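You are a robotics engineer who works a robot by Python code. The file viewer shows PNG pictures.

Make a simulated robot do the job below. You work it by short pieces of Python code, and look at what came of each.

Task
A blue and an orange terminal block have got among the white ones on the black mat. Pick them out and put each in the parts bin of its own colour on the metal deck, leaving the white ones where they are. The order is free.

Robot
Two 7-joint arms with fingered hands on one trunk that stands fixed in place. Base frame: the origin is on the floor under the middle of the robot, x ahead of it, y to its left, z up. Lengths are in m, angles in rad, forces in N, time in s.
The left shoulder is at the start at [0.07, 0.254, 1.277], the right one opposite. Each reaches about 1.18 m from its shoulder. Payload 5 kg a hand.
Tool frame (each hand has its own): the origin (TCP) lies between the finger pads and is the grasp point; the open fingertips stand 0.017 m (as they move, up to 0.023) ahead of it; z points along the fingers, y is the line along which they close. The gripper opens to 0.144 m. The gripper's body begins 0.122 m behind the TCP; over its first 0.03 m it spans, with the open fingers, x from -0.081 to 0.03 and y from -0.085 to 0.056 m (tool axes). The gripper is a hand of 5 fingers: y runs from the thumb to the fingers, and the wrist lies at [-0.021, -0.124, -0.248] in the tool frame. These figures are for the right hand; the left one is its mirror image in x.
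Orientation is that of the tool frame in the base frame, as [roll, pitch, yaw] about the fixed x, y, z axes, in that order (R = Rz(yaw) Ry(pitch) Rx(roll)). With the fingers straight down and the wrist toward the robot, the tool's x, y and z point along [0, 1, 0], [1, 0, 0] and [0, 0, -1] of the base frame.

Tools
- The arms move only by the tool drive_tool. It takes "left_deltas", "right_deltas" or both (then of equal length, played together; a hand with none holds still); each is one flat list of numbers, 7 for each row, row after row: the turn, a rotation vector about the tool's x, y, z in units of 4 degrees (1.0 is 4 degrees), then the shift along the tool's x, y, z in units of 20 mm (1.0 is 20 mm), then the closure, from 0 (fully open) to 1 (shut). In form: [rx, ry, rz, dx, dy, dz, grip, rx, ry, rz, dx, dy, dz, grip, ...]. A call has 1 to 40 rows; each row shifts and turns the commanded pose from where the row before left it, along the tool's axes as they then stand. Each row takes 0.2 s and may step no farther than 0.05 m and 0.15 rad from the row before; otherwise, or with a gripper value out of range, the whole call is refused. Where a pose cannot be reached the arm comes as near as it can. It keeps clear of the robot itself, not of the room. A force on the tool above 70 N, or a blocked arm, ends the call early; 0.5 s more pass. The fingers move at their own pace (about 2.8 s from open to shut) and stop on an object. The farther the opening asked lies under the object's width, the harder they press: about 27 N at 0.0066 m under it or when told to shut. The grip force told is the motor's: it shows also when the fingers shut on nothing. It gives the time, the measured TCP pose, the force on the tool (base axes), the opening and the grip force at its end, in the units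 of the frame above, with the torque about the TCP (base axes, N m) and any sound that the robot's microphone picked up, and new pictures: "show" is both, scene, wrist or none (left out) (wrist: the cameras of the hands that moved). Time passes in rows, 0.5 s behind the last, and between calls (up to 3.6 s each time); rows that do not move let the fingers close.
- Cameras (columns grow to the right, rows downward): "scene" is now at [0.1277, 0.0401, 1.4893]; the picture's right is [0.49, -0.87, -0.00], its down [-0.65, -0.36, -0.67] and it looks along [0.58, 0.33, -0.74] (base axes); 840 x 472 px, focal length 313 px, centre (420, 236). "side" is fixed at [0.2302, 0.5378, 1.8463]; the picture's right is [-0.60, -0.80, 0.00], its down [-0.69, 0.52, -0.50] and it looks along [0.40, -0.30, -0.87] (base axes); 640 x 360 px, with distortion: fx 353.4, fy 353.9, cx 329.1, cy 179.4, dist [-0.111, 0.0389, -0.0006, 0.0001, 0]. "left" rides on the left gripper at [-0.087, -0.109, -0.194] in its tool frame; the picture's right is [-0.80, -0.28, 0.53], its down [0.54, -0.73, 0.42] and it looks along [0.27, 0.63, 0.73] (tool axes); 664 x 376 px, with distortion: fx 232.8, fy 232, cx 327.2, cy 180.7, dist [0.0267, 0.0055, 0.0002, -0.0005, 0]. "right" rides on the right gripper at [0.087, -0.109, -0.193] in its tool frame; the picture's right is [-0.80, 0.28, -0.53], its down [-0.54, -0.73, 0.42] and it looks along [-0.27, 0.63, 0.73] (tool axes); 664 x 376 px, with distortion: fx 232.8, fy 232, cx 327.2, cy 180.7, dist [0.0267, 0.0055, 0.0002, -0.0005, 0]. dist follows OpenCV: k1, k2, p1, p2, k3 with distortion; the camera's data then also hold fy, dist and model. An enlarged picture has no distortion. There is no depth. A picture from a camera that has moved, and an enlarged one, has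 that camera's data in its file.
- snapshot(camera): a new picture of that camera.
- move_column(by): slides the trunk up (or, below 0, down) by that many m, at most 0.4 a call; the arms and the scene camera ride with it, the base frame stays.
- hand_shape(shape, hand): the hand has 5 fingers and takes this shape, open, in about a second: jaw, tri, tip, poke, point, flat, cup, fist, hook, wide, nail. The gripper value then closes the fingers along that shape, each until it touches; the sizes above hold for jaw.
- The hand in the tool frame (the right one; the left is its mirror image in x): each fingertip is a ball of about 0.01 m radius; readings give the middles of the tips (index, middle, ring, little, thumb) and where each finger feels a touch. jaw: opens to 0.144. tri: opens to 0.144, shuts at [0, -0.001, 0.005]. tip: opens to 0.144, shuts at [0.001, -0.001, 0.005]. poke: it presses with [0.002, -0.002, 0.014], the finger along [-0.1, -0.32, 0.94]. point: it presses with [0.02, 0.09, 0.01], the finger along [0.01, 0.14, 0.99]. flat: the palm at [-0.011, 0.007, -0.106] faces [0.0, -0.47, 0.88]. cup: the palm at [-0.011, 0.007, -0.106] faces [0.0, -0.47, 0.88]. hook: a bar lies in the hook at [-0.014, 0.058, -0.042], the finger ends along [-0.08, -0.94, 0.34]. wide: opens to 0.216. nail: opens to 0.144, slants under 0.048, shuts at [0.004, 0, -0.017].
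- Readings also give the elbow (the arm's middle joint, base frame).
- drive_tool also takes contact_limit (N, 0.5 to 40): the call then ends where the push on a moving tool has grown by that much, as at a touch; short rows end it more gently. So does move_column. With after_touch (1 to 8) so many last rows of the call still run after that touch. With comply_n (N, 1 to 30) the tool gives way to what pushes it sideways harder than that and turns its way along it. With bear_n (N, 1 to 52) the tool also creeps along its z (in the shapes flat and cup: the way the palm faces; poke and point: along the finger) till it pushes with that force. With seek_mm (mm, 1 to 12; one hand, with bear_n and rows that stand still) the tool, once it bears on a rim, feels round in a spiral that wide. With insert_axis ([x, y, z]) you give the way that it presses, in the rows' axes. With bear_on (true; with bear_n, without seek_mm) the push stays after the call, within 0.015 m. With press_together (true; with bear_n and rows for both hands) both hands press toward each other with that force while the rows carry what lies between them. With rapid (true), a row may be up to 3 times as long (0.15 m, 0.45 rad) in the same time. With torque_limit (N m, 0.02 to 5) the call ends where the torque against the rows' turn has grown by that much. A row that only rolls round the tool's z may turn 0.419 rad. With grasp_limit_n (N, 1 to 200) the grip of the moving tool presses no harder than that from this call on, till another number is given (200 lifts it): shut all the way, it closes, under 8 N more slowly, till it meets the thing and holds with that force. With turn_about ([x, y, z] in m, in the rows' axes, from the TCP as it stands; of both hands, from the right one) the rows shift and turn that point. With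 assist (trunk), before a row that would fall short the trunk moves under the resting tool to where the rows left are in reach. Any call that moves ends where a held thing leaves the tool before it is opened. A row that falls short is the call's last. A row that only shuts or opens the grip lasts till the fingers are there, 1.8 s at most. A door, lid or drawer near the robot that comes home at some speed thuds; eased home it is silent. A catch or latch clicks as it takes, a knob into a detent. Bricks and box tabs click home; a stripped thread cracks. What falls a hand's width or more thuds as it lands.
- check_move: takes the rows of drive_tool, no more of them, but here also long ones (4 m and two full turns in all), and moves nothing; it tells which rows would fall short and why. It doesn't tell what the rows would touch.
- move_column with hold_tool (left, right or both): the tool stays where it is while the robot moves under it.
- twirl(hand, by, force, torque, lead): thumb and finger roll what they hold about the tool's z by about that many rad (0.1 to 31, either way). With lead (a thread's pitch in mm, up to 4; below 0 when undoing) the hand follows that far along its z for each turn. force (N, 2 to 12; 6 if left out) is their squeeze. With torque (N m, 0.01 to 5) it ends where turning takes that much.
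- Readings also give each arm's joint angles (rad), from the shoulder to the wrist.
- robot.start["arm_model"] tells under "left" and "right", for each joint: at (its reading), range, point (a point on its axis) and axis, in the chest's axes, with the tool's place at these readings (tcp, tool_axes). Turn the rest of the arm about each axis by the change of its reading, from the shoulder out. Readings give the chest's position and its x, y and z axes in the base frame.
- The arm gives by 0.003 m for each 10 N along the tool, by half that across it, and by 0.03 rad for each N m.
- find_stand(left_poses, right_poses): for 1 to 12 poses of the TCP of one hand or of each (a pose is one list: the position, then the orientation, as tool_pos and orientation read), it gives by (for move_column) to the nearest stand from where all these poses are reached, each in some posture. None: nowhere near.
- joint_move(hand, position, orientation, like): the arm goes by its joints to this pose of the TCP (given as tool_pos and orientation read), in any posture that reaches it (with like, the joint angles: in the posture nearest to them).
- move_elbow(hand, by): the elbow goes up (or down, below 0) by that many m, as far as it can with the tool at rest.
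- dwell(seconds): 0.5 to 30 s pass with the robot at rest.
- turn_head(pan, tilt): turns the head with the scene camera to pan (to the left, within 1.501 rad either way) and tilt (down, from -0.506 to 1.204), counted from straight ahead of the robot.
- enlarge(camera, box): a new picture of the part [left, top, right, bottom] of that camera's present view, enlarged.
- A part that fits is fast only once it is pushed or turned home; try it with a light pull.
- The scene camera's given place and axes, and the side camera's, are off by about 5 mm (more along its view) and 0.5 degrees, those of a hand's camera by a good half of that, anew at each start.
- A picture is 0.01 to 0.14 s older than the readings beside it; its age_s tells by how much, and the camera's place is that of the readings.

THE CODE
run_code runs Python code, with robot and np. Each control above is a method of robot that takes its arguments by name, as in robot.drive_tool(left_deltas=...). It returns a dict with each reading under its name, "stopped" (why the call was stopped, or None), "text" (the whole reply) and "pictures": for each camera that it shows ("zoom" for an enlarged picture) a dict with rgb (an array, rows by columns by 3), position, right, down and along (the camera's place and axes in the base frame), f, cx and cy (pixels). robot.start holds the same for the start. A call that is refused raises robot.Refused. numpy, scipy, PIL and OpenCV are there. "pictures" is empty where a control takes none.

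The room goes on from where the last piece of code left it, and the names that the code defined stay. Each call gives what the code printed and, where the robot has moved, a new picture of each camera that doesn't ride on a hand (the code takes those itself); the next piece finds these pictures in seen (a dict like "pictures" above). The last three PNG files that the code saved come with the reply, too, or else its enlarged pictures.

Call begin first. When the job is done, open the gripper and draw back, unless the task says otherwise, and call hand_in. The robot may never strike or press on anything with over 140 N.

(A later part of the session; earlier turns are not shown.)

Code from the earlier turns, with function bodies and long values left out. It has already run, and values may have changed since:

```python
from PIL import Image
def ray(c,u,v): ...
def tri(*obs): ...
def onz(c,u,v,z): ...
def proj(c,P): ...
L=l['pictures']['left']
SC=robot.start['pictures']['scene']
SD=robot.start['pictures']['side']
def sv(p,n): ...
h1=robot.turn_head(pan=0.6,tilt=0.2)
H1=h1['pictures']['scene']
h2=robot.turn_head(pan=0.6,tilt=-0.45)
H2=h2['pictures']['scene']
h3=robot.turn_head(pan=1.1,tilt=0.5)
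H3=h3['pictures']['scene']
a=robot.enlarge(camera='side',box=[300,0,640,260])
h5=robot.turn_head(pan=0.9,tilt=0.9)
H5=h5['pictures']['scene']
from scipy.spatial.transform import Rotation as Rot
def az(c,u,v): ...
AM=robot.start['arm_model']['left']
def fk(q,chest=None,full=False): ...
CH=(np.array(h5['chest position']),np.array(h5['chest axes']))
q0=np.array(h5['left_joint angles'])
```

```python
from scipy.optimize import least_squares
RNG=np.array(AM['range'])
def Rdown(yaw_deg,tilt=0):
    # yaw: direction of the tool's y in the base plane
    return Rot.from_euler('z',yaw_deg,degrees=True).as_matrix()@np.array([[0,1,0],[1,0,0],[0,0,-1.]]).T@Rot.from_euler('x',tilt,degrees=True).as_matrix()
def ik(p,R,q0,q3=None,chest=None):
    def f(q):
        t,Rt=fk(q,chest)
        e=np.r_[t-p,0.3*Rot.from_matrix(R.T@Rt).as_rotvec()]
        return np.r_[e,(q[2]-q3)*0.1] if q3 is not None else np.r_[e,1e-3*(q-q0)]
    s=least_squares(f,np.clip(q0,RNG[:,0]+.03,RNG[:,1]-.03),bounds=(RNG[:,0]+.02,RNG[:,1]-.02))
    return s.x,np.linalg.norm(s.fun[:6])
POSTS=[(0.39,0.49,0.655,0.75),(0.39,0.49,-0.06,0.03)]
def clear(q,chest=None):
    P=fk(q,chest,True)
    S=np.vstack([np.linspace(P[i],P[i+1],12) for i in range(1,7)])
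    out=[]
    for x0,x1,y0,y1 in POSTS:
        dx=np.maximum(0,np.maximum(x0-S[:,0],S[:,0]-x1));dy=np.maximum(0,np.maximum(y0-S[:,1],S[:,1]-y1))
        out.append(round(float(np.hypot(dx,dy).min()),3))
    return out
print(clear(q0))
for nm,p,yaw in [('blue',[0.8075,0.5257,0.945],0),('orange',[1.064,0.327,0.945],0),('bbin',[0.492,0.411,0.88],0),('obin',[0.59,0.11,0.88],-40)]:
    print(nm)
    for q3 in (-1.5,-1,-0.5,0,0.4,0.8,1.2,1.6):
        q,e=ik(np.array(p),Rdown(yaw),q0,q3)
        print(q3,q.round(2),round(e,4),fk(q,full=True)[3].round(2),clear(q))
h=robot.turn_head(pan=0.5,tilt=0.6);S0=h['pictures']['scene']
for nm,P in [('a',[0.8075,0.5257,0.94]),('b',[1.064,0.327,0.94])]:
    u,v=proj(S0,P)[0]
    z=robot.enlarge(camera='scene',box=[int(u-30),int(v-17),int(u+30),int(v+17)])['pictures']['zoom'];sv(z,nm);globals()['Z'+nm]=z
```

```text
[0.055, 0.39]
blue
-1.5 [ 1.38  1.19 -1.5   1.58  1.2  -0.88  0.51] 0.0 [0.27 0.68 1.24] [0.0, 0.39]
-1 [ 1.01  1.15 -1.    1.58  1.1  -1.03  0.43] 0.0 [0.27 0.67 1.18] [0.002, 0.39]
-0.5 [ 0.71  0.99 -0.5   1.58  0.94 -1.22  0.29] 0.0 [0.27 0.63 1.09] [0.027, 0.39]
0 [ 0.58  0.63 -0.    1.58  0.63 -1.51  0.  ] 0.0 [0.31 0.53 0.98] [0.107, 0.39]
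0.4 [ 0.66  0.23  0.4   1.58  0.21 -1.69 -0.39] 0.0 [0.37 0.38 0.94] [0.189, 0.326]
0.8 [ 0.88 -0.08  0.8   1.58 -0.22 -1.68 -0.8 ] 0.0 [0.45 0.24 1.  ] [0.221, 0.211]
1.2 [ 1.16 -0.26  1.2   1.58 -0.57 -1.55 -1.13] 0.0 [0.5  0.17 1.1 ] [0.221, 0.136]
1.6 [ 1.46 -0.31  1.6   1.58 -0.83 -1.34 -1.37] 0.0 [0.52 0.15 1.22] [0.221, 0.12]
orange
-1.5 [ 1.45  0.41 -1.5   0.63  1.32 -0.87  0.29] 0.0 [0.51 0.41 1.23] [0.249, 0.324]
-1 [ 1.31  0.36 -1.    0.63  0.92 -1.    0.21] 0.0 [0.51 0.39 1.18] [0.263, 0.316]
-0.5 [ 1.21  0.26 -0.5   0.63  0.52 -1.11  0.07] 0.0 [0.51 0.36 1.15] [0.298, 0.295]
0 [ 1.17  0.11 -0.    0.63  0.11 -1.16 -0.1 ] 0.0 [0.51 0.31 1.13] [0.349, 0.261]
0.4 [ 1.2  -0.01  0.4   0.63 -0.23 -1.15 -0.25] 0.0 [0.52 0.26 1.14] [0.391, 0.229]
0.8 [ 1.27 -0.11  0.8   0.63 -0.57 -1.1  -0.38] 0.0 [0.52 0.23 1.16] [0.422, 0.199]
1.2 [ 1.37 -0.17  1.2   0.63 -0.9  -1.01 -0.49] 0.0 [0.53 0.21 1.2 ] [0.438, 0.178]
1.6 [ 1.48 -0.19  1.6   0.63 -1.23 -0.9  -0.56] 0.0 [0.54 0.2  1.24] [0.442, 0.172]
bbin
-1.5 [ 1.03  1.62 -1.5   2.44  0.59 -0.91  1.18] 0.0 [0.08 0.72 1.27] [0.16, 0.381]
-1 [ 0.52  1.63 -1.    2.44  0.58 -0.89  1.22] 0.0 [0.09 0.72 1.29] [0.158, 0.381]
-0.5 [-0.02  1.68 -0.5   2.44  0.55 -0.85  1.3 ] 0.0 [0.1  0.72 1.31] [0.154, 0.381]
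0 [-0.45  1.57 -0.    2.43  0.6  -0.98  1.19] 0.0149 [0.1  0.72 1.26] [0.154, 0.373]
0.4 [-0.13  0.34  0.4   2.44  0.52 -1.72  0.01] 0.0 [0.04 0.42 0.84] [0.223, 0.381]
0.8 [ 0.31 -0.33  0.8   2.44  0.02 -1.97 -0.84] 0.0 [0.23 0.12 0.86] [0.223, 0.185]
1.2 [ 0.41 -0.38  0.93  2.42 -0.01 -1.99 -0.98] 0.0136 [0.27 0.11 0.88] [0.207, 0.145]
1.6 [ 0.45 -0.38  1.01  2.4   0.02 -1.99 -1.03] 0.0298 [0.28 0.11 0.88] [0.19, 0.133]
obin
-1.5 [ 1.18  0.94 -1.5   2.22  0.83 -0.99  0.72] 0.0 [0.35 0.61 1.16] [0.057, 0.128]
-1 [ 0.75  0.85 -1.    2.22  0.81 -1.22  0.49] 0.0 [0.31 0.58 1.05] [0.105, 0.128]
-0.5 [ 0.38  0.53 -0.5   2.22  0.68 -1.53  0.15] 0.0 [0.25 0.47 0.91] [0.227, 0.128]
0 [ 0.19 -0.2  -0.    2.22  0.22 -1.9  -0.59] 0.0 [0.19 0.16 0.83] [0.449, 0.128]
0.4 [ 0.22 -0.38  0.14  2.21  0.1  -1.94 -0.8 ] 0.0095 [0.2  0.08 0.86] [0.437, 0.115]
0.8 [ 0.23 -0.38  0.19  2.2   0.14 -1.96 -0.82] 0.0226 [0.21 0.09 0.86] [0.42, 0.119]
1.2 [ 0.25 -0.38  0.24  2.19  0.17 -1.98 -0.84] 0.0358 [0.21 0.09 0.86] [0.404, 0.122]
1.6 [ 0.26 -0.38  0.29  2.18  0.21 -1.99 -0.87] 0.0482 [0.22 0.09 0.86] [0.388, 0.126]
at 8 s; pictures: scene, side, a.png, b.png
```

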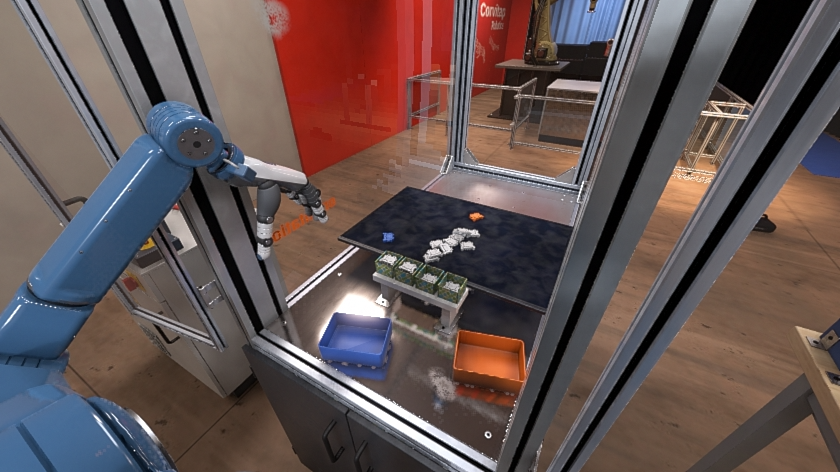

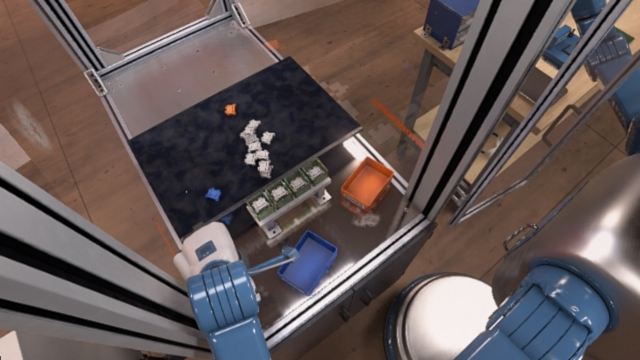

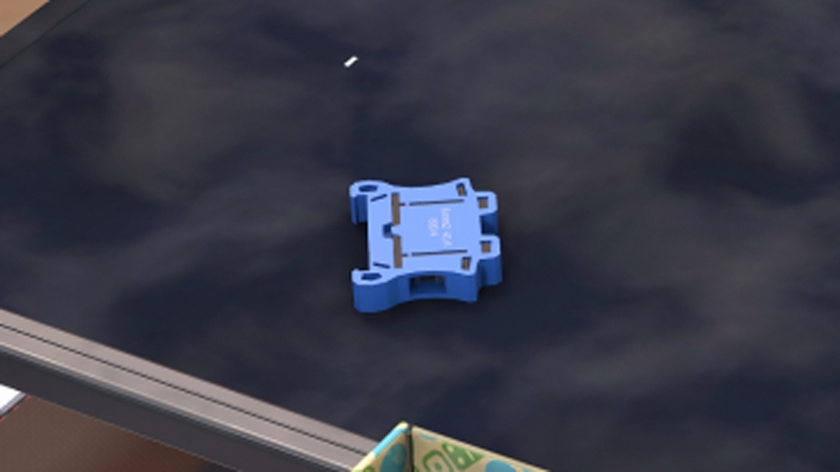

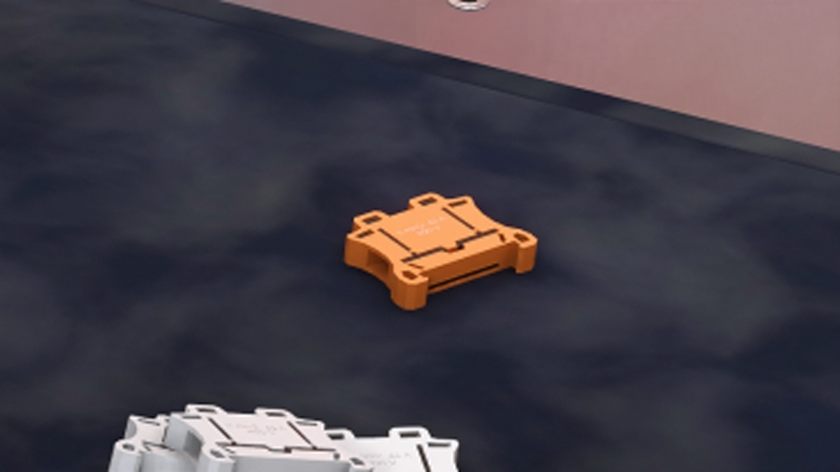

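```python
zt=0.945
B=np.array([onz(Za,u,v,zt) for u,v in [(352,184),(469,179),(477,276),(353,280),(412,186),(425,274),(368,232),(497,222)]])
O=np.array([onz(Zb,u,v,zt) for u,v in [(537,239),(468,196),(345,238),(408,284),(485,218),(385,257),(462,251),(396,204)]])
for X in (B,O):
    print(X,X[:4].mean(0))
    for i,j in [(0,1),(3,2),(0,3),(1,2),(4,5),(6,7)]:
        d=X[j]-X[i];print(i,j,round(np.linalg.norm(d),4),round(np.degrees(np.arctan2(d[1],d[0])),1))
for dz in (0.1,0.2,0.3):
  ch=(CH[0]+[0,0,dz],CH[1])
  print('---- dz',dz)
  for nm,p,yaw in [('blue',[0.8075,0.5257,0.945],30),('orange',[1.064,0.327,0.945],0),('bbin',[0.492,0.411,0.88],0),('obin',[0.59,0.11,0.88],-40)]:
    print(nm)
    for q3 in (-1,-0.5,0,0.4,0.8):
        q,e=ik(np.array(p),Rdown(yaw),q0,q3,ch)
        print(q3,q.round(2),round(e,4),fk(q,ch,full=True)[3].round(2),clear(q,ch))
```

```text
[[0.8136 0.5489 0.945 ]
 [0.8282 0.5261 0.945 ]
 [0.7962 0.5033 0.945 ]
 [0.7816 0.527  0.945 ]
 [0.8195 0.5362 0.945 ]
 [0.7913 0.5141 0.945 ]
 [0.799  0.5347 0.945 ]
 [0.8164 0.5109 0.945 ]] [0.8049 0.5263 0.945 ]
0 1 0.0271 -57.4
3 2 0.0278 -58.4
0 3 0.0388 -145.6
1 2 0.0393 -144.5
4 5 0.0358 -141.9
6 7 0.0295 -53.8
[[1.0689 0.3003 0.945 ]
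 [1.0809 0.3229 0.945 ]
 [1.0464 0.343  0.945 ]
 [1.033  0.3212 0.945 ]
 [1.0725 0.3153 0.945 ]
 [1.0425 0.3308 0.945 ]
 [1.0544 0.3149 0.945 ]
 [1.0684 0.3377 0.945 ]] [1.0573 0.3218 0.945 ]
0 1 0.0256 62.0
3 2 0.0256 58.4
0 3 0.0415 149.8
1 2 0.0399 149.8
4 5 0.0338 152.7
6 7 0.0268 58.4
---- dz 0.1
blue
-1 [ 0.88  1.03 -1.    1.58  0.67 -1.19  1.1 ] 0.0 [0.29 0.64 1.22] [0.036, 0.39]
-0.5 [ 0.59  0.85 -0.5   1.58  0.49 -1.34  0.87] 0.0 [0.28 0.59 1.13] [0.074, 0.39]
0 [ 0.47  0.47 -0.    1.58  0.17 -1.48  0.47] 0.0 [0.29 0.47 1.02] [0.172, 0.387]
0.4 [ 0.55  0.09  0.4   1.58 -0.19 -1.47  0.05] 0.0 [0.34 0.31 1.  ] [0.245, 0.285]
0.8 [ 0.75 -0.2   0.8   1.58 -0.49 -1.34 -0.32] 0.0 [0.41 0.18 1.06] [0.264, 0.155]
orange
-1 [ 1.25  0.29 -1.    0.45  0.94 -0.84  0.12] 0.0 [0.51 0.36 1.25] [0.297, 0.297]
-0.5 [ 1.17  0.21 -0.5   0.45  0.53 -0.92  0.02] 0.0 [0.51 0.34 1.23] [0.319, 0.282]
0 [ 1.15  0.11  0.    0.45  0.12 -0.95 -0.12] 0.0 [0.51 0.3  1.22] [0.351, 0.259]
0.4 [ 1.16  0.02  0.4   0.45 -0.22 -0.95 -0.24] 0.0 [0.51 0.28 1.22] [0.377, 0.24]
0.8 [ 1.21 -0.05  0.8   0.45 -0.55 -0.91 -0.34] 0.0 [0.52 0.26 1.24] [0.399, 0.223]
bbin
-1 [ 0.32  1.5  -1.    2.32  0.33 -0.84  1.31] 0.0 [0.11 0.72 1.32] [0.154, 0.381]
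-0.5 [-0.15  1.45 -0.5   2.32  0.36 -0.86  1.22] 0.0 [0.09 0.72 1.3 ] [0.16, 0.381]
0 [-0.46  1.09  0.    2.32  0.49 -1.03  0.78] 0.0 [0.01 0.67 1.17] [0.191, 0.381]
0.4 [-0.24  0.17  0.4   2.32  0.41 -1.5  -0.17] 0.0 [-0.    0.35  0.92] [0.223, 0.381]
0.8 [ 0.13 -0.37  0.8   2.32  0.14 -1.7  -0.84] 0.0 [0.15 0.11 0.94] [0.223, 0.236]
obin
-1 [ 0.58  0.81 -1.    2.11  0.67 -1.09  0.42] 0.0 [0.28 0.57 1.1 ] [0.141, 0.128]
-0.5 [ 0.22  0.49 -0.5   2.11  0.58 -1.35  0.03] 0.0 [0.19 0.46 0.97] [0.27, 0.128]
0 [ 0.05 -0.17 -0.    2.11  0.24 -1.66 -0.65] 0.0 [0.13 0.17 0.92] [0.449, 0.128]
0.4 [ 0.08 -0.38  0.17  2.1   0.13 -1.71 -0.89] 0.0082 [0.14 0.09 0.95] [0.439, 0.129]
0.8 [ 0.1  -0.38  0.22  2.09  0.17 -1.74 -0.91] 0.021 [0.15 0.09 0.95] [0.423, 0.135]
---- dz 0.2
blue
-1 [ 0.77  0.96 -1.    1.46  0.57 -1.06  1.13] 0.0 [0.29 0.62 1.28] [0.052, 0.39]
-0.5 [ 0.5   0.78 -0.5   1.46  0.4  -1.19  0.87] 0.0 [0.26 0.57 1.19] [0.094, 0.39]
0 [ 0.4   0.43 -0.    1.46  0.12 -1.29  0.47] 0.0 [0.27 0.45 1.1 ] [0.183, 0.388]
0.4 [ 0.47  0.09  0.4   1.46 -0.16 -1.28  0.09] 0.0 [0.31 0.31 1.08] [0.241, 0.291]
0.8 [ 0.65 -0.18  0.8   1.46 -0.41 -1.18 -0.27] 0.0 [0.37 0.2  1.12] [0.263, 0.167]
orange
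-1 [ 1.21  0.17 -1.    0.16  1.05 -0.62 -0.05] 0.0136 [0.51 0.3  1.33] [0.347, 0.261]
-0.5 [ 1.18  0.14 -0.5   0.16  0.59 -0.65 -0.09] 0.0136 [0.51 0.3  1.33] [0.351, 0.259]
0 [ 1.17  0.1   0.    0.16  0.14 -0.67 -0.16] 0.0136 [0.51 0.3  1.33] [0.354, 0.257]
0.4 [ 1.18  0.07  0.4   0.16 -0.22 -0.67 -0.21] 0.0136 [0.51 0.3  1.33] [0.354, 0.255]
0.8 [ 1.2   0.05  0.8   0.16 -0.59 -0.65 -0.26] 0.0136 [0.51 0.3  1.33] [0.354, 0.254]
bbin
-1 [ 0.19  1.35 -1.    2.15  0.15 -0.78  1.35] 0.0 [0.11 0.7  1.35] [0.157, 0.381]
-0.5 [-0.22  1.22 -0.5   2.15  0.24 -0.82  1.1 ] 0.0 [0.06 0.69 1.3 ] [0.177, 0.381]
0 [-0.43  0.75  0.    2.15  0.39 -0.99  0.46] 0.0 [-0.04  0.57  1.15] [0.215, 0.381]
0.4 [-0.29  0.06  0.4   2.15  0.37 -1.28 -0.31] 0.0 [-0.03  0.3   1.02] [0.223, 0.381]
0.8 [ 0.02 -0.38  0.8   2.15  0.21 -1.45 -0.87] 0.0002 [0.1  0.1  1.03] [0.222, 0.264]
obin
-1 [ 0.45  0.75 -1.    1.96  0.57 -0.94  0.34] 0.0 [0.25 0.55 1.16] [0.177, 0.128]
-0.5 [ 0.12  0.45 -0.5   1.96  0.51 -1.17 -0.08] 0.0 [0.15 0.44 1.05] [0.303, 0.128]
0 [-0.03 -0.14 -0.    1.96  0.28 -1.43 -0.71] 0.0 [0.09 0.19 1.01] [0.449, 0.128]
0.4 [ 0.   -0.38  0.21  1.95  0.17 -1.5  -0.98] 0.0065 [0.11 0.09 1.04] [0.441, 0.132]
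0.8 [ 0.02 -0.38  0.26  1.93  0.21 -1.52 -1.01] 0.0192 [0.11 0.09 1.04] [0.425, 0.14]
---- dz 0.3
blue
-1 [ 0.68  0.86 -1.    1.29  0.48 -0.92  1.15] 0.0 [0.29 0.59 1.33] [0.077, 0.39]
-0.5 [ 0.46  0.68 -0.5   1.29  0.31 -1.02  0.86] 0.0 [0.26 0.54 1.25] [0.12, 0.39]
0 [ 0.37  0.37 -0.    1.29  0.07 -1.08  0.48] 0.0 [0.26 0.43 1.18] [0.193, 0.386]
0.4 [ 0.42  0.09  0.4   1.29 -0.16 -1.07  0.12] 0.0 [0.29 0.31 1.17] [0.239, 0.297]
0.8 [ 0.58 -0.14  0.8   1.29 -0.37 -0.99 -0.21] 0.0 [0.35 0.22 1.2 ] [0.261, 0.19]
orange
-1 [ 1.1   0.16 -1.    0.16  1.02 -0.47 -0.02] 0.0451 [0.5  0.3  1.38] [0.345, 0.26]
-0.5 [ 1.07  0.13 -0.5   0.16  0.58 -0.5  -0.08] 0.0451 [0.5  0.3  1.38] [0.35, 0.259]
0 [ 1.06  0.1   0.    0.16  0.15 -0.51 -0.16] 0.0451 [0.5  0.3  1.38] [0.355, 0.256]
0.4 [ 1.07  0.07  0.4   0.16 -0.19 -0.51 -0.23] 0.0451 [0.5  0.3  1.38] [0.356, 0.254]
0.8 [ 1.09  0.04  0.8   0.16 -0.54 -0.5  -0.29] 0.0451 [0.5  0.3  1.38] [0.357, 0.253]
bbin
-1 [ 0.11  1.19 -1.    1.94  0.01 -0.7   1.36] 0.0 [0.11 0.68 1.38] [0.166, 0.381]
-0.5 [-0.24  1.01 -0.5   1.94  0.15 -0.72  0.97] 0.0 [0.04 0.64 1.32] [0.194, 0.381]
0 [-0.41  0.54  0.    1.94  0.35 -0.85  0.25] 0.0 [-0.06  0.5   1.2 ] [0.223, 0.381]
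0.4 [-0.3   0.01  0.4   1.94  0.37 -1.07 -0.42] 0.0 [-0.03  0.27  1.12] [0.223, 0.381]
0.8 [-0.04 -0.37  0.8   1.94  0.28 -1.23 -0.93] 0.0 [0.08 0.11 1.13] [0.223, 0.28]
obin
-1 [ 0.36  0.67 -1.    1.76  0.5  -0.78  0.26] 0.0 [0.22 0.52 1.22] [0.211, 0.128]
-0.5 [ 0.06  0.39 -0.5   1.76  0.49 -0.98 -0.2 ] 0.0 [0.13 0.41 1.14] [0.329, 0.128]
0 [-0.07 -0.11 -0.    1.76  0.32 -1.21 -0.77] 0.0 [0.08 0.2  1.11] [0.449, 0.128]
0.4 [-0.02 -0.38  0.27  1.75  0.21 -1.29 -1.08] 0.0045 [0.1  0.09 1.14] [0.444, 0.131]
0.8 [ 0.   -0.38  0.32  1.73  0.24 -1.32 -1.12] 0.0174 [0.11 0.09 1.14] [0.428, 0.138]
at 8 s; pictures: none, as the robot has not moved
```

```python
last=h
def upd(r):
    global last,CH
    last=r;CH=(np.array(r['chest position']),np.array(r['chest axes']));return r
def pose():
    return np.array(last['left_tool_pos']),Rot.from_euler('xyz',last['left_orientation']).as_matrix()
def st(r=None):
    r=r or last
    q=np.array(r['left_joint angles'])
    print('t',r['time'],'stop',r['stopped'],'pos',r['left_tool_pos'],'ori',r['left_orientation'],'F',r['left_wrist_force'],'w',r['left_grip_width'],'gf',r['left_gripper_force'],'\n   q',q,'elbow',r['left_elbow'],'clear',clear(q),'chest',r['chest position'][2])
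G=0.0
def rows_to(p,R=None,g=None,step=0.02,rstep=0.07,start=None,n=None):
    p0,R0=start or pose()
    R=R0 if R is None else R
    g=G if g is None else g
    p=np.array(p,float)
    rv=Rot.from_matrix(R0.T@R).as_rotvec()
    n=n or max(1,int(np.ceil(max(np.linalg.norm(p-p0)/step,np.linalg.norm(rv)/rstep))))
    rows=[];Rc=R0
    for i in range(n):
        d=Rc.T@(p-p0)/n
        rows+= list(rv/n/np.radians(4))+list(d/0.02)+[g]
        Rc=Rc@Rot.from_rotvec(rv/n).as_matrix()
    return [float(x) for x in rows]
def go(p,R=None,g=None,step=0.02,rstep=0.07,**kw):
    global G
    rows=rows_to(p,R,g,step,rstep)
    if g is not None:G=g
    r=upd(robot.drive_tool(left_deltas=rows,**kw));st();return r
print(robot.check_move(left_deltas=rows_to([0.515,0.40,1.1135]))['text'])
r=go([0.515,0.50,1.1135],step=0.015)
r=go([0.515,0.40,1.1135],step=0.015,show='wrist')
sv(r['pictures']['left'],'l');L1=r['pictures']['left']
```

```text
every row is in reach
left fingertips at the last pose, as now bent (base frame): [[0.595, 0.391, 1.11], [0.596, 0.416, 1.109], [0.597, 0.439, 1.115], [0.594, 0.461, 1.141], [0.431, 0.4, 1.112]]
t 10.6 stop None pos [0.5142, 0.4999, 1.1154] ori [-3.141, 0.001, 1.569] F [-0.7, 0.2, -0.3] w 0.1438 gf 0.0 
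   q [-0.133  1.175  0.639  2.328  1.244 -1.632  0.487] elbow [0.079, 0.6935, 1.117] clear [0.113, 0.39] chest 1.2772
t 12.5 stop None pos [0.5129, 0.3985, 1.1136] ori [-3.139, -0.004, 1.569] F [-0.3, 0.1, 1.1] w 0.1438 gf 0.0 
   q [-0.021  1.433  0.344  2.47   1.243 -1.457  0.85 ] elbow [0.1016, 0.7195, 1.2305] clear [0.152, 0.369] chest 1.2807
at 13 s; pictures: scene, side, l.png
```

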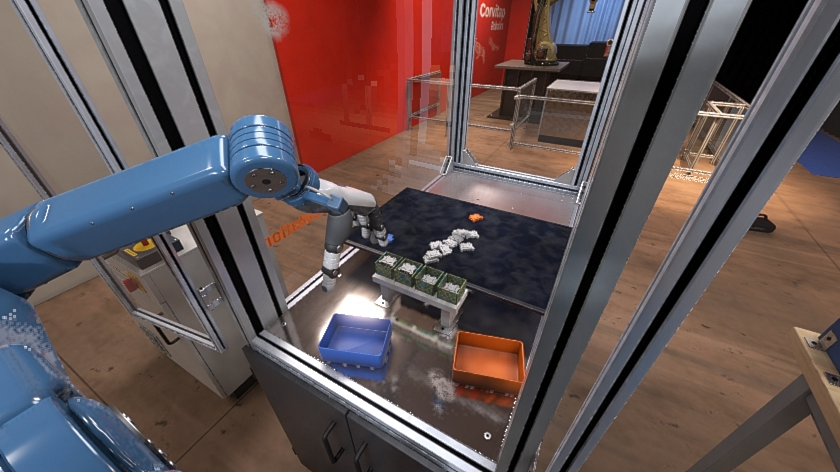

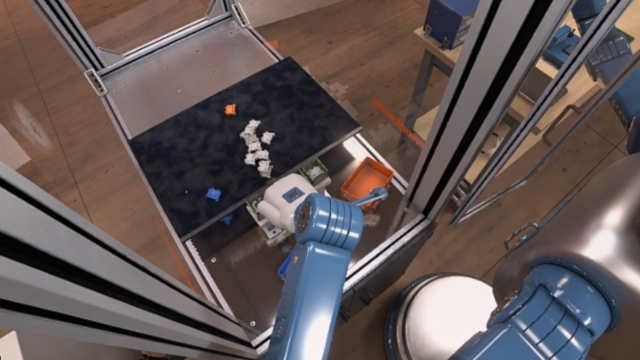

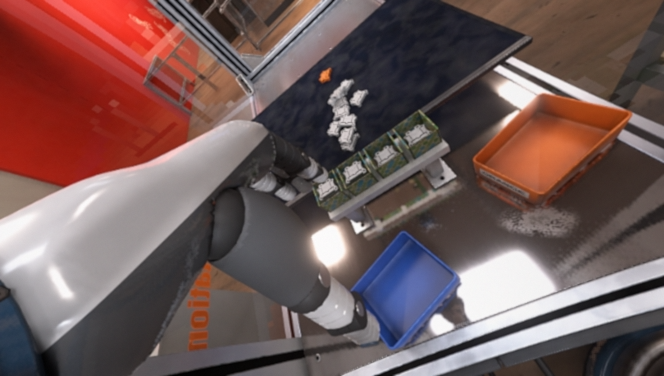

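```python
S1=seen['scene'];SD=seen['side']
print('obin',tri((L1,541,95),(S1,456,331)),tri((L1,633,112),(S1,524,340)),tri((L1,541,194),(S1,525,380)),tri((L1,473,159),(S1,454,370)),sep='\n')
print('bbin',tri((L1,403,231),(S1,391,318)),tri((L1,459,277),(S1,384,352)),tri((L1,392,350),(S1,319,346)),sep='\n')
print('box',tri((L1,419,110),(S1,467,279)),tri((L1,438,126),(S1,458,292)))
print('mat corner',tri((L1,531,38),(SD,362,127)),tri((L1,388,0),(SD,291,57)))
r=upd(robot.move_column(by=0.1,hold_tool='left'));st()
r=go([0.60,0.40,1.10],step=0.015)
r=upd(robot.move_elbow(hand='left',by=-0.1));st()
```

```text
obin
(array([0.5319, 0.1652, 1.0423]), [0.0273, 0.0273])
(array([0.5511, 0.0658, 0.9855]), [0.03, 0.03])
(array([0.5885, 0.0759, 0.7806]), [0.0671, 0.0671])
(array([0.6241, 0.1848, 0.7878]), [0.0386, 0.0386])
bbin
(array([0.5599, 0.3606, 0.9047]), [0.0037, 0.0037])
(array([0.4655, 0.3214, 0.9112]), [0.007, 0.007])
(array([0.4149, 0.4584, 0.9073]), [0.0022, 0.0022])
box (array([0.7132, 0.2239, 0.9692]), [0.0028, 0.0028]) (array([0.6525, 0.2232, 0.978 ]), [0.0018, 0.0018])
mat corner (array([0.7476, 0.0067, 0.9149]), [0.0009, 0.0009]) (array([1.11  , 0.0652, 0.9688]), [0.0255, 0.0255])
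t 14.7 stop None pos [0.5146, 0.398, 1.1118] ori [-3.136, 0.0, 1.571] F [-0.2, 0.1, 0.2] w 0.1438 gf 0.0 
   q [-0.195  1.281  0.288  2.491  0.99  -1.396  0.81 ] elbow [0.0796, 0.7059, 1.2479] clear [0.161, 0.369] chest 1.3783
t 16.4 stop None pos [0.5999, 0.4003, 1.1027] ori [-3.136, 0.0, 1.571] F [0.2, 0.3, 0.8] w 0.1439 gf 0.0 
   q [ 0.316  1.236 -0.222  2.297  0.949 -1.393  0.764] elbow [0.1554, 0.6924, 1.2332] clear [0.107, 0.384] chest 1.3773
t 17.6 stop None pos [0.5995, 0.4002, 1.1023] ori [-3.14, 0.003, 1.57] F [-0.5, 0.0, -0.5] w 0.1439 gf 0.0 
   q [ 0.239  0.983 -0.014  2.299  0.862 -1.602  0.595] elbow [0.1633, 0.6428, 1.1329] clear [0.124, 0.384] chest 1.3775
at 18 s; pictures: scene, side
```

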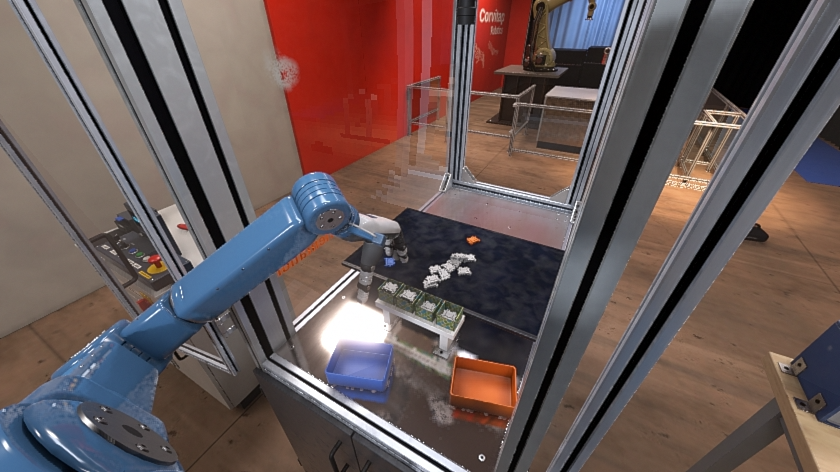

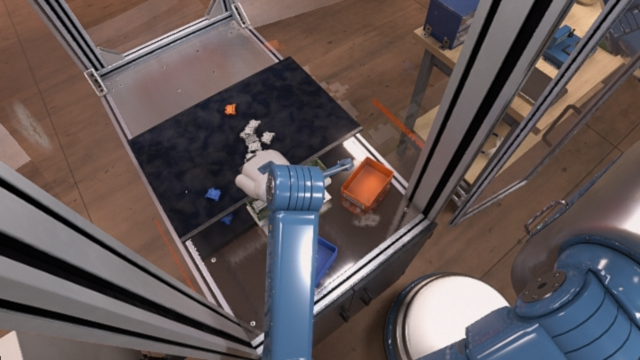

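```python
print('obin',tri((L1,473,159),(S1,456,331)),tri((L1,541,95),(S1,524,340)),tri((L1,633,112),(S1,525,380)),tri((L1,541,194),(S1,454,370)),sep='\n')
r=upd(robot.move_elbow(hand='left',by=-0.12));st()
r=upd(robot.hand_shape(shape='nail',hand='left'));print(r['left_fingertips'])
def grip(g,n=1,**kw):
    global G
    G=g
    r=upd(robot.drive_tool(left_deltas=[0,0,0,0,0,0,g]*n,**kw));print(g,r['stopped'],r['left_grip_width'],r['left_gripper_force'],r['left_fingertips'],r['left_tool_pos'],r['left_wrist_force']);return r
for g in (0.55,0.62,0.68,0.72,0.76,0.8): r=grip(g,2)
r=grip(0.68,2,show='wrist');sv(r['pictures']['left'],'l')
print(r['text'])
```

```text
obin
(array([0.6092, 0.2024, 0.8992]), [0.0012, 0.0012])
(array([0.6613, 0.0554, 0.8884]), [0.0059, 0.0059])
(array([0.5598, 0.0292, 0.8967]), [0.0026, 0.0026])
(array([0.518 , 0.1693, 0.8869]), [0.0012, 0.0012])
t 19.4 stop None pos [0.5983, 0.3997, 1.1029] ori [3.141, 0.003, 1.57] F [-0.3, 0.1, -0.4] w 0.1439 gf 0.1 
   q [ 0.293  0.541  0.194  2.299  0.618 -1.925  0.239] elbow [0.2197, 0.5012, 1.0054] clear [0.184, 0.383] chest 1.3772
[[-0.0005, 0.0814, 0.0042], [0.013, -0.0049, -0.0656], [0.0359, -0.0102, -0.0751], [0.0516, -0.0135, -0.0804], [-0.0002, -0.0829, 0.0025]]
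0.55 None 0.0673 12.4 [[0.0, 0.0273, -0.0039], [0.0123, -0.0036, -0.0832], [0.036, -0.0079, -0.0919], [0.0521, -0.0073, -0.1007], [-0.0009, -0.0293, 0.0012]] [0.5988, 0.4009, 1.1013] [0.0, -0.3, -0.1]
0.62 None 0.0528 0.0 [[-0.0012, 0.0382, -0.0103], [0.0123, -0.0056, -0.0674], [0.0345, -0.0098, -0.0791], [0.051, -0.0111, -0.0878], [-0.0013, -0.0383, -0.0122]] [0.5989, 0.4008, 1.1013] [0.5, -1.3, 0.6]
0.68 None 0.0421 0.0 [[-0.0023, 0.0335, -0.0156], [0.0123, -0.0056, -0.0674], [0.0351, -0.0102, -0.0783], [0.0519, -0.0114, -0.0865], [-0.0019, -0.0344, -0.0173]] [0.5989, 0.4009, 1.1013] [0.2, -0.1, -0.2]
0.72 None 0.041 0.1 [[-0.0016, 0.0299, -0.0161], [0.0129, -0.0049, -0.0669], [0.0351, -0.0102, -0.0783], [0.0509, -0.0117, -0.0875], [-0.0018, -0.0312, -0.0168]] [0.5989, 0.4009, 1.1013] [0.8, 0.6, 0.0]
0.76 None 0.0348 0.1 [[-0.0032, 0.0265, -0.0154], [0.0133, -0.0061, -0.0675], [0.035, -0.0095, -0.0788], [0.0508, -0.0103, -0.0877], [-0.0019, -0.0282, -0.0182]] [0.5989, 0.4009, 1.1013] [-0.3, -0.3, -0.8]
0.8 None 0.0255 0.0 [[-0.0026, 0.0235, -0.0161], [0.0121, -0.0049, -0.0676], [0.035, -0.0095, -0.0788], [0.0521, -0.0102, -0.088], [-0.0028, -0.0255, -0.0176]] [0.5989, 0.4009, 1.1013] [-0.2, 0.5, 0.4]
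0.68 None 0.0419 0.0 [[-0.0022, 0.0333, -0.0165], [0.0121, -0.0049, -0.0676], [0.035, -0.0095, -0.0788], [0.0521, -0.0102, -0.088], [-0.0027, -0.0341, -0.0176]] [0.5989, 0.4009, 1.1013] [0.4, -0.2, 0.1]
time: 34.5
left_tool_pos: [0.5989, 0.4009, 1.1013]
left_orientation: [-3.139, 0.001, 1.571]
left_wrist_force: [0.4, -0.2, 0.1]
left_mean force: [-0.03, -0.14, 0.16]
left_wrist_torque: [0.02, 0.0, 0.02]
left_grip_width: 0.0419
left_gripper_force: 0.0
left_shape: nail
left_fingertips: [[-0.0022, 0.0333, -0.0165], [0.0121, -0.0049, -0.0676], [0.035, -0.0095, -0.0788], [0.0521, -0.0102, -0.088], [-0.0027, -0.0341, -0.0176]]
left_joint angles: [0.291, 0.545, 0.192, 2.299, 0.616, -1.925, 0.239]
left_elbow: [0.2176, 0.5012, 1.0072]
right_tool_pos: [0.8099, -0.5241, 1.3168]
right_orientation: [-3.139, 0.0, 1.57]
right_wrist_force: [-0.1, 0.4, 0.4]
right_mean force: [-0.06, 0.02, -0.1]
right_wrist_torque: [0.0, -0.02, -0.03]
right_grip_width: 0.1439
right_gripper_force: 0.1
right_shape: jaw
right_fingertips: [[0.0094, 0.0809, 0.0047], [-0.0152, 0.0822, 0.0056], [-0.0395, 0.0831, 0.0002], [-0.0615, 0.0795, -0.0263], [-0.0007, -0.0831, 0.0028]]
right_joint angles: [1.129, 0.869, -0.374, 1.522, 0.941, -1.726, 0.201]
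right_elbow: [0.3647, -0.6039, 1.2719]
left joints allow a turn about the tool's z of: [3.84, -1.92]
trunk travel left (down, up): [-0.475, 0.465]
chest position: [0.0061, -0.0012, 1.3771]
chest axes: [[1.0, 0.0, -0.005], [0.0, 1.0, 0.0006], [0.005, -0.0006, 1.0]]
head pan, tilt: [0.497, 0.599]
at 35 s; pictures: scene, side, l.png
```

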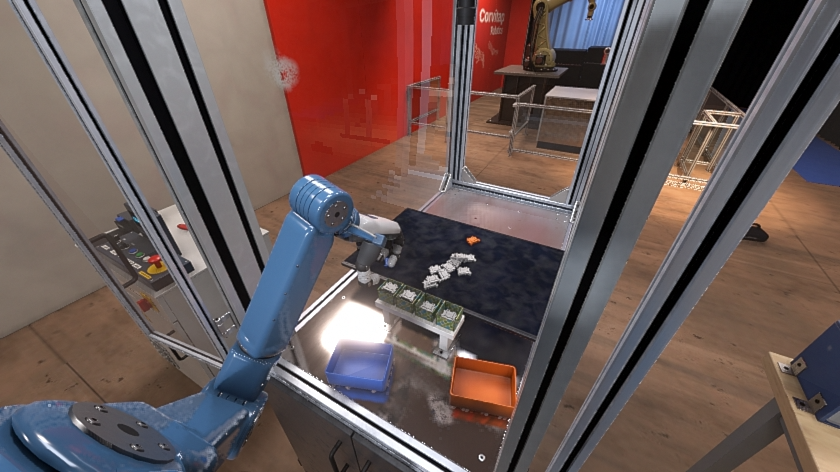

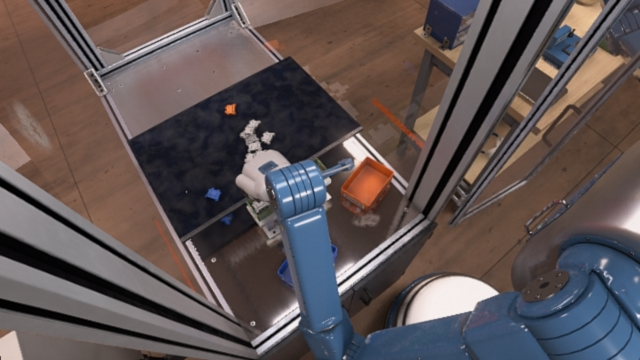

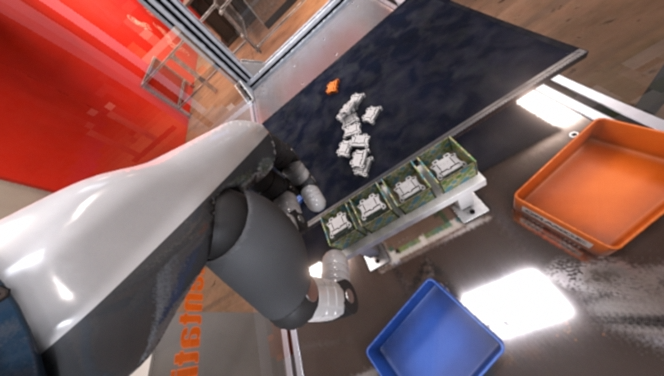

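```python
r=upd(robot.move_column(by=0.06,hold_tool='left'));st()
r=go([0.68,0.44,1.09],Rdown(12),step=0.015)
if min(clear(np.array(r['left_joint angles'])))>0.12:
    r=go([0.75,0.48,1.07],Rdown(25),step=0.015)
if min(clear(np.array(r['left_joint angles'])))>0.12:
    r=go([0.805,0.526,1.03],Rdown(35),step=0.015,show='wrist')
L2=robot.snapshot(camera='left')['pictures']['left'];sv(L2,'l')
```

```text
t 36.2 stop None pos [0.5993, 0.4009, 1.1011] ori [-3.139, 0.001, 1.571] F [-0.7, -0.4, 0.4] w 0.0419 gf 0.1 
   q [ 0.166  0.511  0.194  2.278  0.557 -1.792  0.197] elbow [0.1707, 0.4865, 1.0429] clear [0.2, 0.385] chest 1.4367
t 38.1 stop None pos [0.6806, 0.44, 1.0898] ori [3.137, 0.001, 1.78] F [0.1, 0.1, -0.2] w 0.0419 gf 0.0 
   q [ 0.295  0.497  0.117  2.077  0.387 -1.737  0.293] elbow [0.221, 0.4784, 1.0552] clear [0.185, 0.387] chest 1.4373
t 39.7 stop None pos [0.7488, 0.4805, 1.0698] ori [-3.137, 0.002, 2.004] F [0.8, -0.3, 0.9] w 0.0419 gf 0.0 
   q [ 0.412  0.466  0.061  1.859  0.216 -1.681  0.407] elbow [0.271, 0.4651, 1.0677] clear [0.185, 0.386] chest 1.4377
t 41.4 stop None pos [0.8052, 0.5261, 1.031] ori [-3.138, -0.004, 2.181] F [-0.4, -0.1, -0.2] w 0.0419 gf 0.1 
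   q [ 0.494  0.44   0.037  1.627  0.087 -1.571  0.499] elbow [0.2991, 0.4523, 1.0843] clear [0.185, 0.381] chest 1.4377
at 41 s; pictures: scene, side, l.png
```

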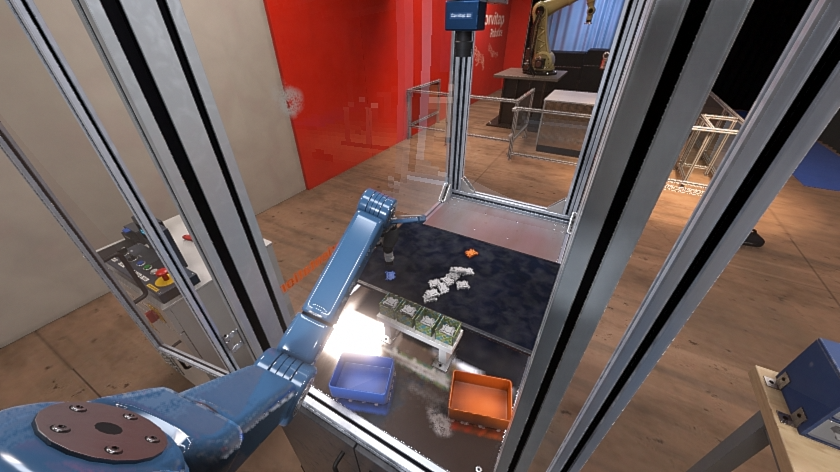

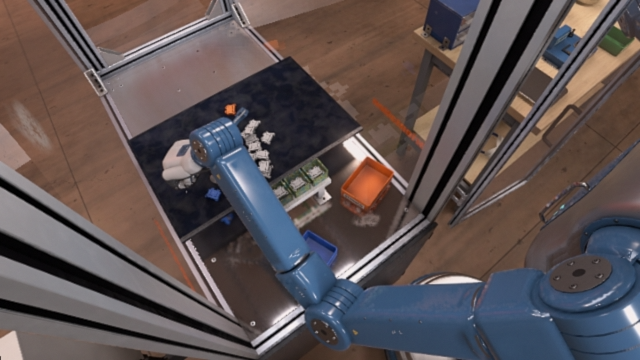

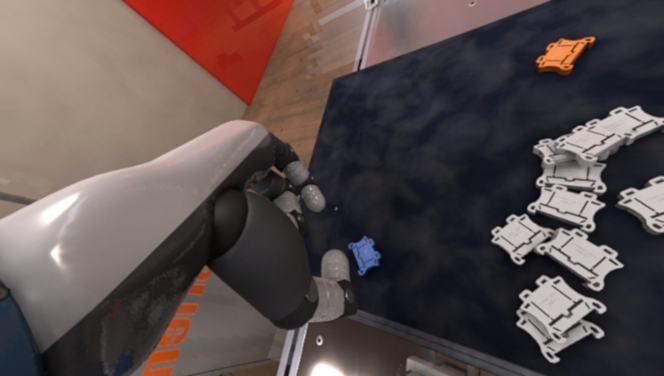

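```python
from PIL import ImageDraw
def tips():
    p,R=pose();return np.array([p+R@np.array(t) for t in last['left_fingertips']])
def zoom(cam,P,hw,name=None,marks=(),base=None):
    c=base or robot.snapshot(camera=cam)['pictures'][cam]
    u,v=proj(c,P)[0];hh=hw*c['rgb'].shape[0]/c['rgb'].shape[1]
    z=robot.enlarge(camera=cam,box=[int(u-hw),int(v-hh),int(u+hw),int(v+hh)])['pictures']['zoom']
    if name:
        im=Image.fromarray(z['rgb']);d=ImageDraw.Draw(im)
        for m in marks:
            a,b=proj(z,m)[0];d.line([a-4,b,a+4,b],fill=(255,0,0));d.line([a,b-4,a,b+4],fill=(255,0,0))
        im.save(name+'.png')
    return z
PB=np.array([0.805,0.526,0.945])
W1=zoom('left',PB,55,'a')
r=go([0.805,0.526,0.98],Rdown(35),step=0.01)
T=tips()
W2=zoom('left',PB+[0,0,0.015],110,'b',marks=[T[0],T[4]])
W3=zoom('left',PB,55,'c')
print(T)
```

```text
t 43.1 stop None pos [0.8053, 0.5281, 0.9789] ori [3.135, -0.004, 2.191] F [0.8, -0.4, 0.9] w 0.0419 gf 0.1 
   q [ 0.44   0.421  0.033  1.583  0.059 -1.471  0.524] elbow [0.2831, 0.4474, 1.063] clear [0.191, 0.383] chest 1.4378
[[0.8336 0.5455 0.9956]
 [0.7941 0.5346 1.0465]
 [0.777  0.5505 1.0578]
 [0.7665 0.5639 1.067 ]
 [0.7791 0.506  0.9963]]
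at 43 s; pictures: scene, side, a.png, b.png, c.png
```

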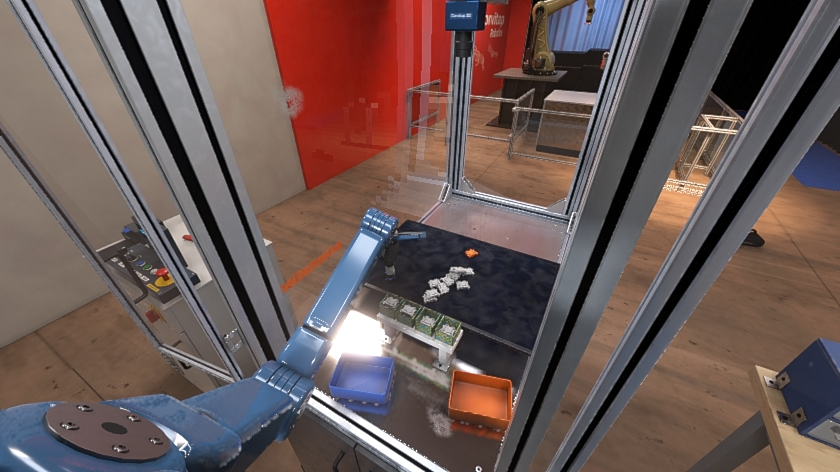

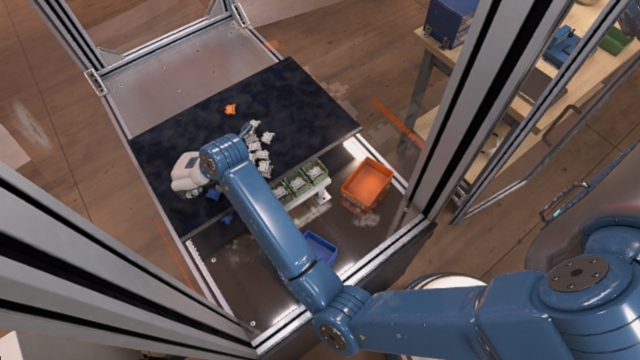

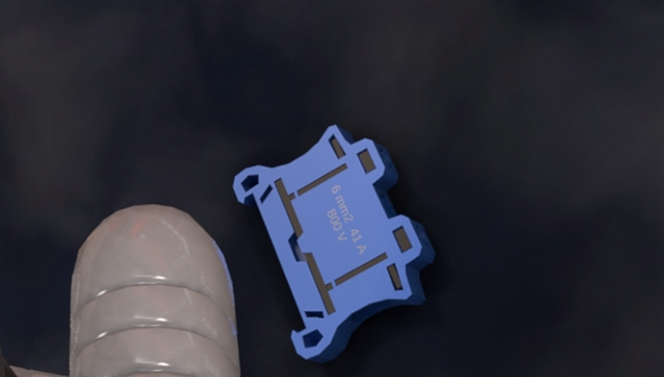

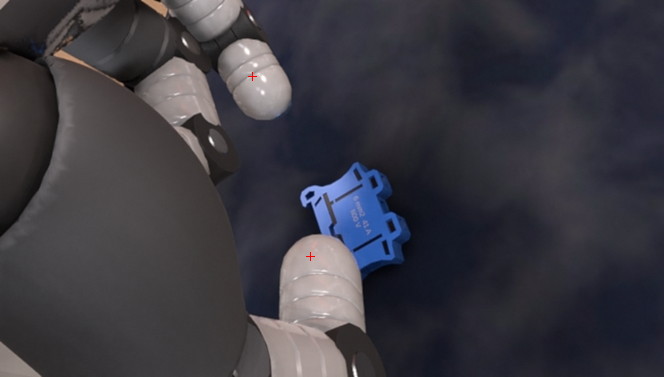

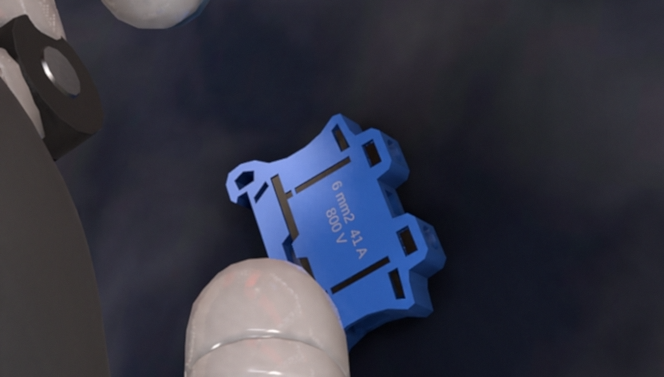

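```python
c1=[(332,125),(410,297),(345,165),(386,255)];c3=[(337,114),(413,305),(349,158),(388,258)];ca=[(469,179),(477,276),(464,201),(466,253)]
for a,b,c in zip(c1,c3,ca):
    print(tri((W1,*a),(W3,*b)),tri((W1,*a),(W3,*b),(Za,*c)))
for z in (0.935,0.94,0.945):
    X=np.array([onz(W1,u,v,z) for u,v in [(236,176),(332,125),(410,297),(304,359),(288,163),(360,310)]]);print(z,X[:4].mean(0),X[4:].mean(0),np.linalg.norm(X[4]-X[5]),np.degrees(np.arctan2(*(X[1]-X[2])[1::-1])))
for t,uv in ((T[0],(262,91)),(T[4],(320,273))):
    o,d=ray(W2,*uv);print(o+d*((t-o)@d)-t, onz(W2,*uv,t[2])-t)
h=upd(robot.turn_head(pan=0.55,tilt=0.6))
Zs=zoom('scene',PB+[0,0,0.02],40,'a',marks=[T[0],T[4]])
Zd=zoom('side',PB+[0,0,0.02],50,'b',marks=[T[0],T[4]])
```

```text
(array([0.8189, 0.5276, 0.9473]), [0.0002, 0.0002]) (array([0.8178, 0.5222, 0.9541]), [0.002, 0.0011, 0.0031])
(array([0.7873, 0.5039, 0.9501]), [0.0003, 0.0003]) (array([0.7875, 0.5009, 0.9529]), [0.002, 0.0014, 0.0033])
(array([0.8109, 0.5229, 0.9478]), [0.0002, 0.0002]) (array([0.8101, 0.5183, 0.9536]), [0.0018, 0.001, 0.0028])
(array([0.7942, 0.5098, 0.9507]), [0.0003, 0.0003]) (array([0.7943, 0.5075, 0.9525]), [0.0016, 0.0011, 0.0027])
0.935 [0.797  0.5327 0.935 ] [0.7976 0.5317 0.935 ] 0.03563888325972079 35.57051204598075
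0.94 [0.7965 0.5302 0.94  ] [0.7971 0.5293 0.94  ] 0.03499857139941573 35.604533980433025
0.945 [0.796  0.5278 0.945 ] [0.7965 0.5269 0.945 ] 0.034420923869065374 35.52063055073002
[-0.0038 -0.0026 -0.0036] [-0.005  -0.0056 -0.    ]
[-0.0036 -0.0029 -0.0021] [-0.0037 -0.0043  0.    ]
at 44 s; pictures: scene, side, a.png, b.png
```

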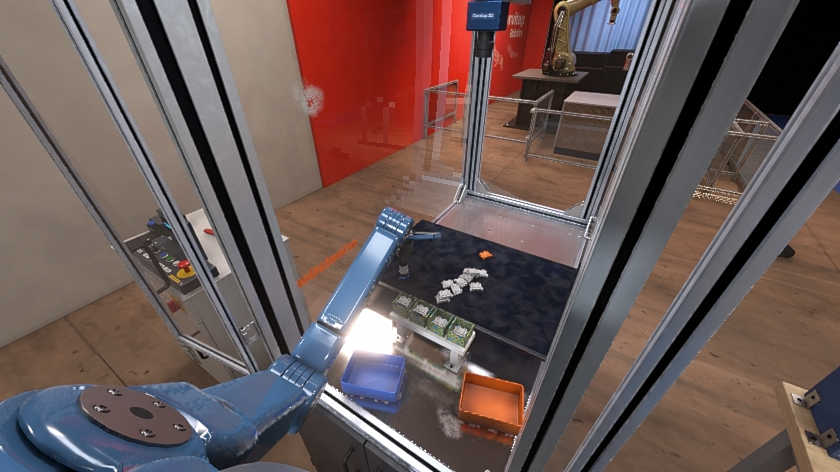

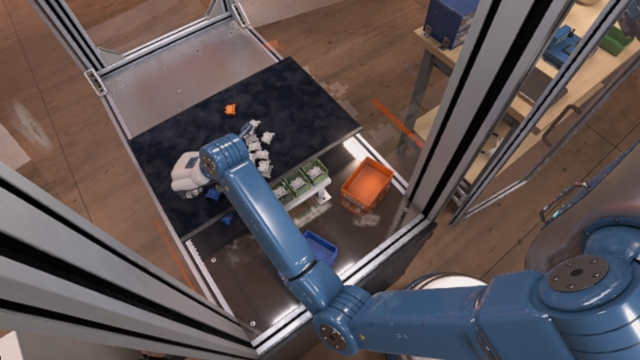

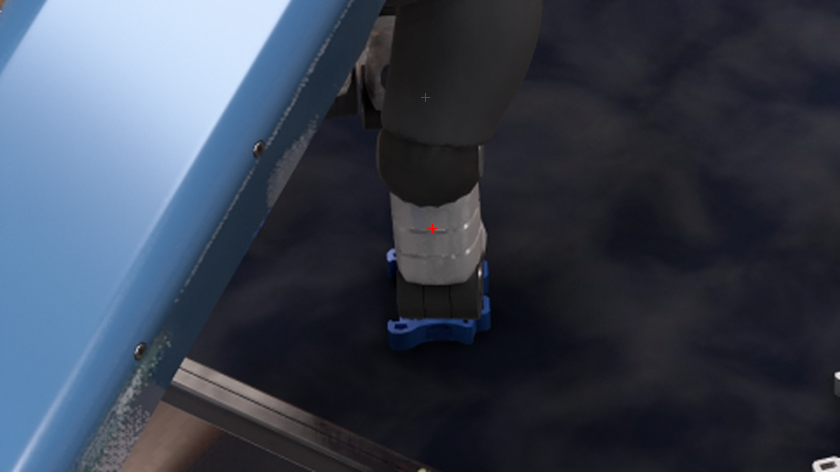

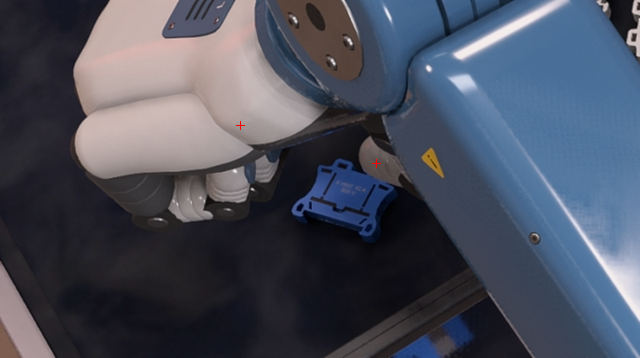

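```python
print(onz(Zd,344,198,0.947),onz(Zd,380,157,T[4][2])-T[4])
r=grip(0.65,2)
def tcp_for(P,R,z):
    t=np.array(last['left_fingertips']);m=(t[0]+t[4])/2
    p=np.array([P[0],P[1],z]);p[:2]-=(R@m)[:2];return p
Rb=Rdown(35.5)
r=go(tcp_for([0.8026,0.5259],Rb,0.948),Rb,step=0.006,contact_limit=4)
T=tips();print(T[[0,4]])
W2=zoom('left',PB+[0,0,0.005],70,'a',marks=[T[0],T[4]])
Zs=zoom('scene',PB+[0,0,0.01],35,'b',marks=[T[0],T[4]])
Zd=zoom('side',PB+[0,0,0.01],50,'c',marks=[T[0],T[4]])
```

```text
[0.8037 0.525  0.947 ] [ 0.0018 -0.0028  0.    ]
0.65 None 0.0499 0.1 [[-0.0011, 0.0349, -0.0135], [0.0121, -0.0049, -0.0676], [0.035, -0.0095, -0.0788], [0.0521, -0.0102, -0.088], [-0.0008, -0.0361, -0.015]] [0.8053, 0.528, 0.9789] [0.0, -0.6, -0.2]
t 46.6 stop None pos [0.8029, 0.5261, 0.9498] ori [-3.138, 0.002, 2.189] F [-0.6, 0.1, -0.9] w 0.0499 gf 0.1 
   q [ 0.415  0.408  0.037  1.552  0.058 -1.424  0.531] elbow [0.2741, 0.4422, 1.0605] clear [0.193, 0.383] chest 1.4377
[[0.832  0.5455 0.9632]
 [0.774  0.5046 0.9649]]
at 47 s; pictures: scene, side, a.png, b.png, c.png
```

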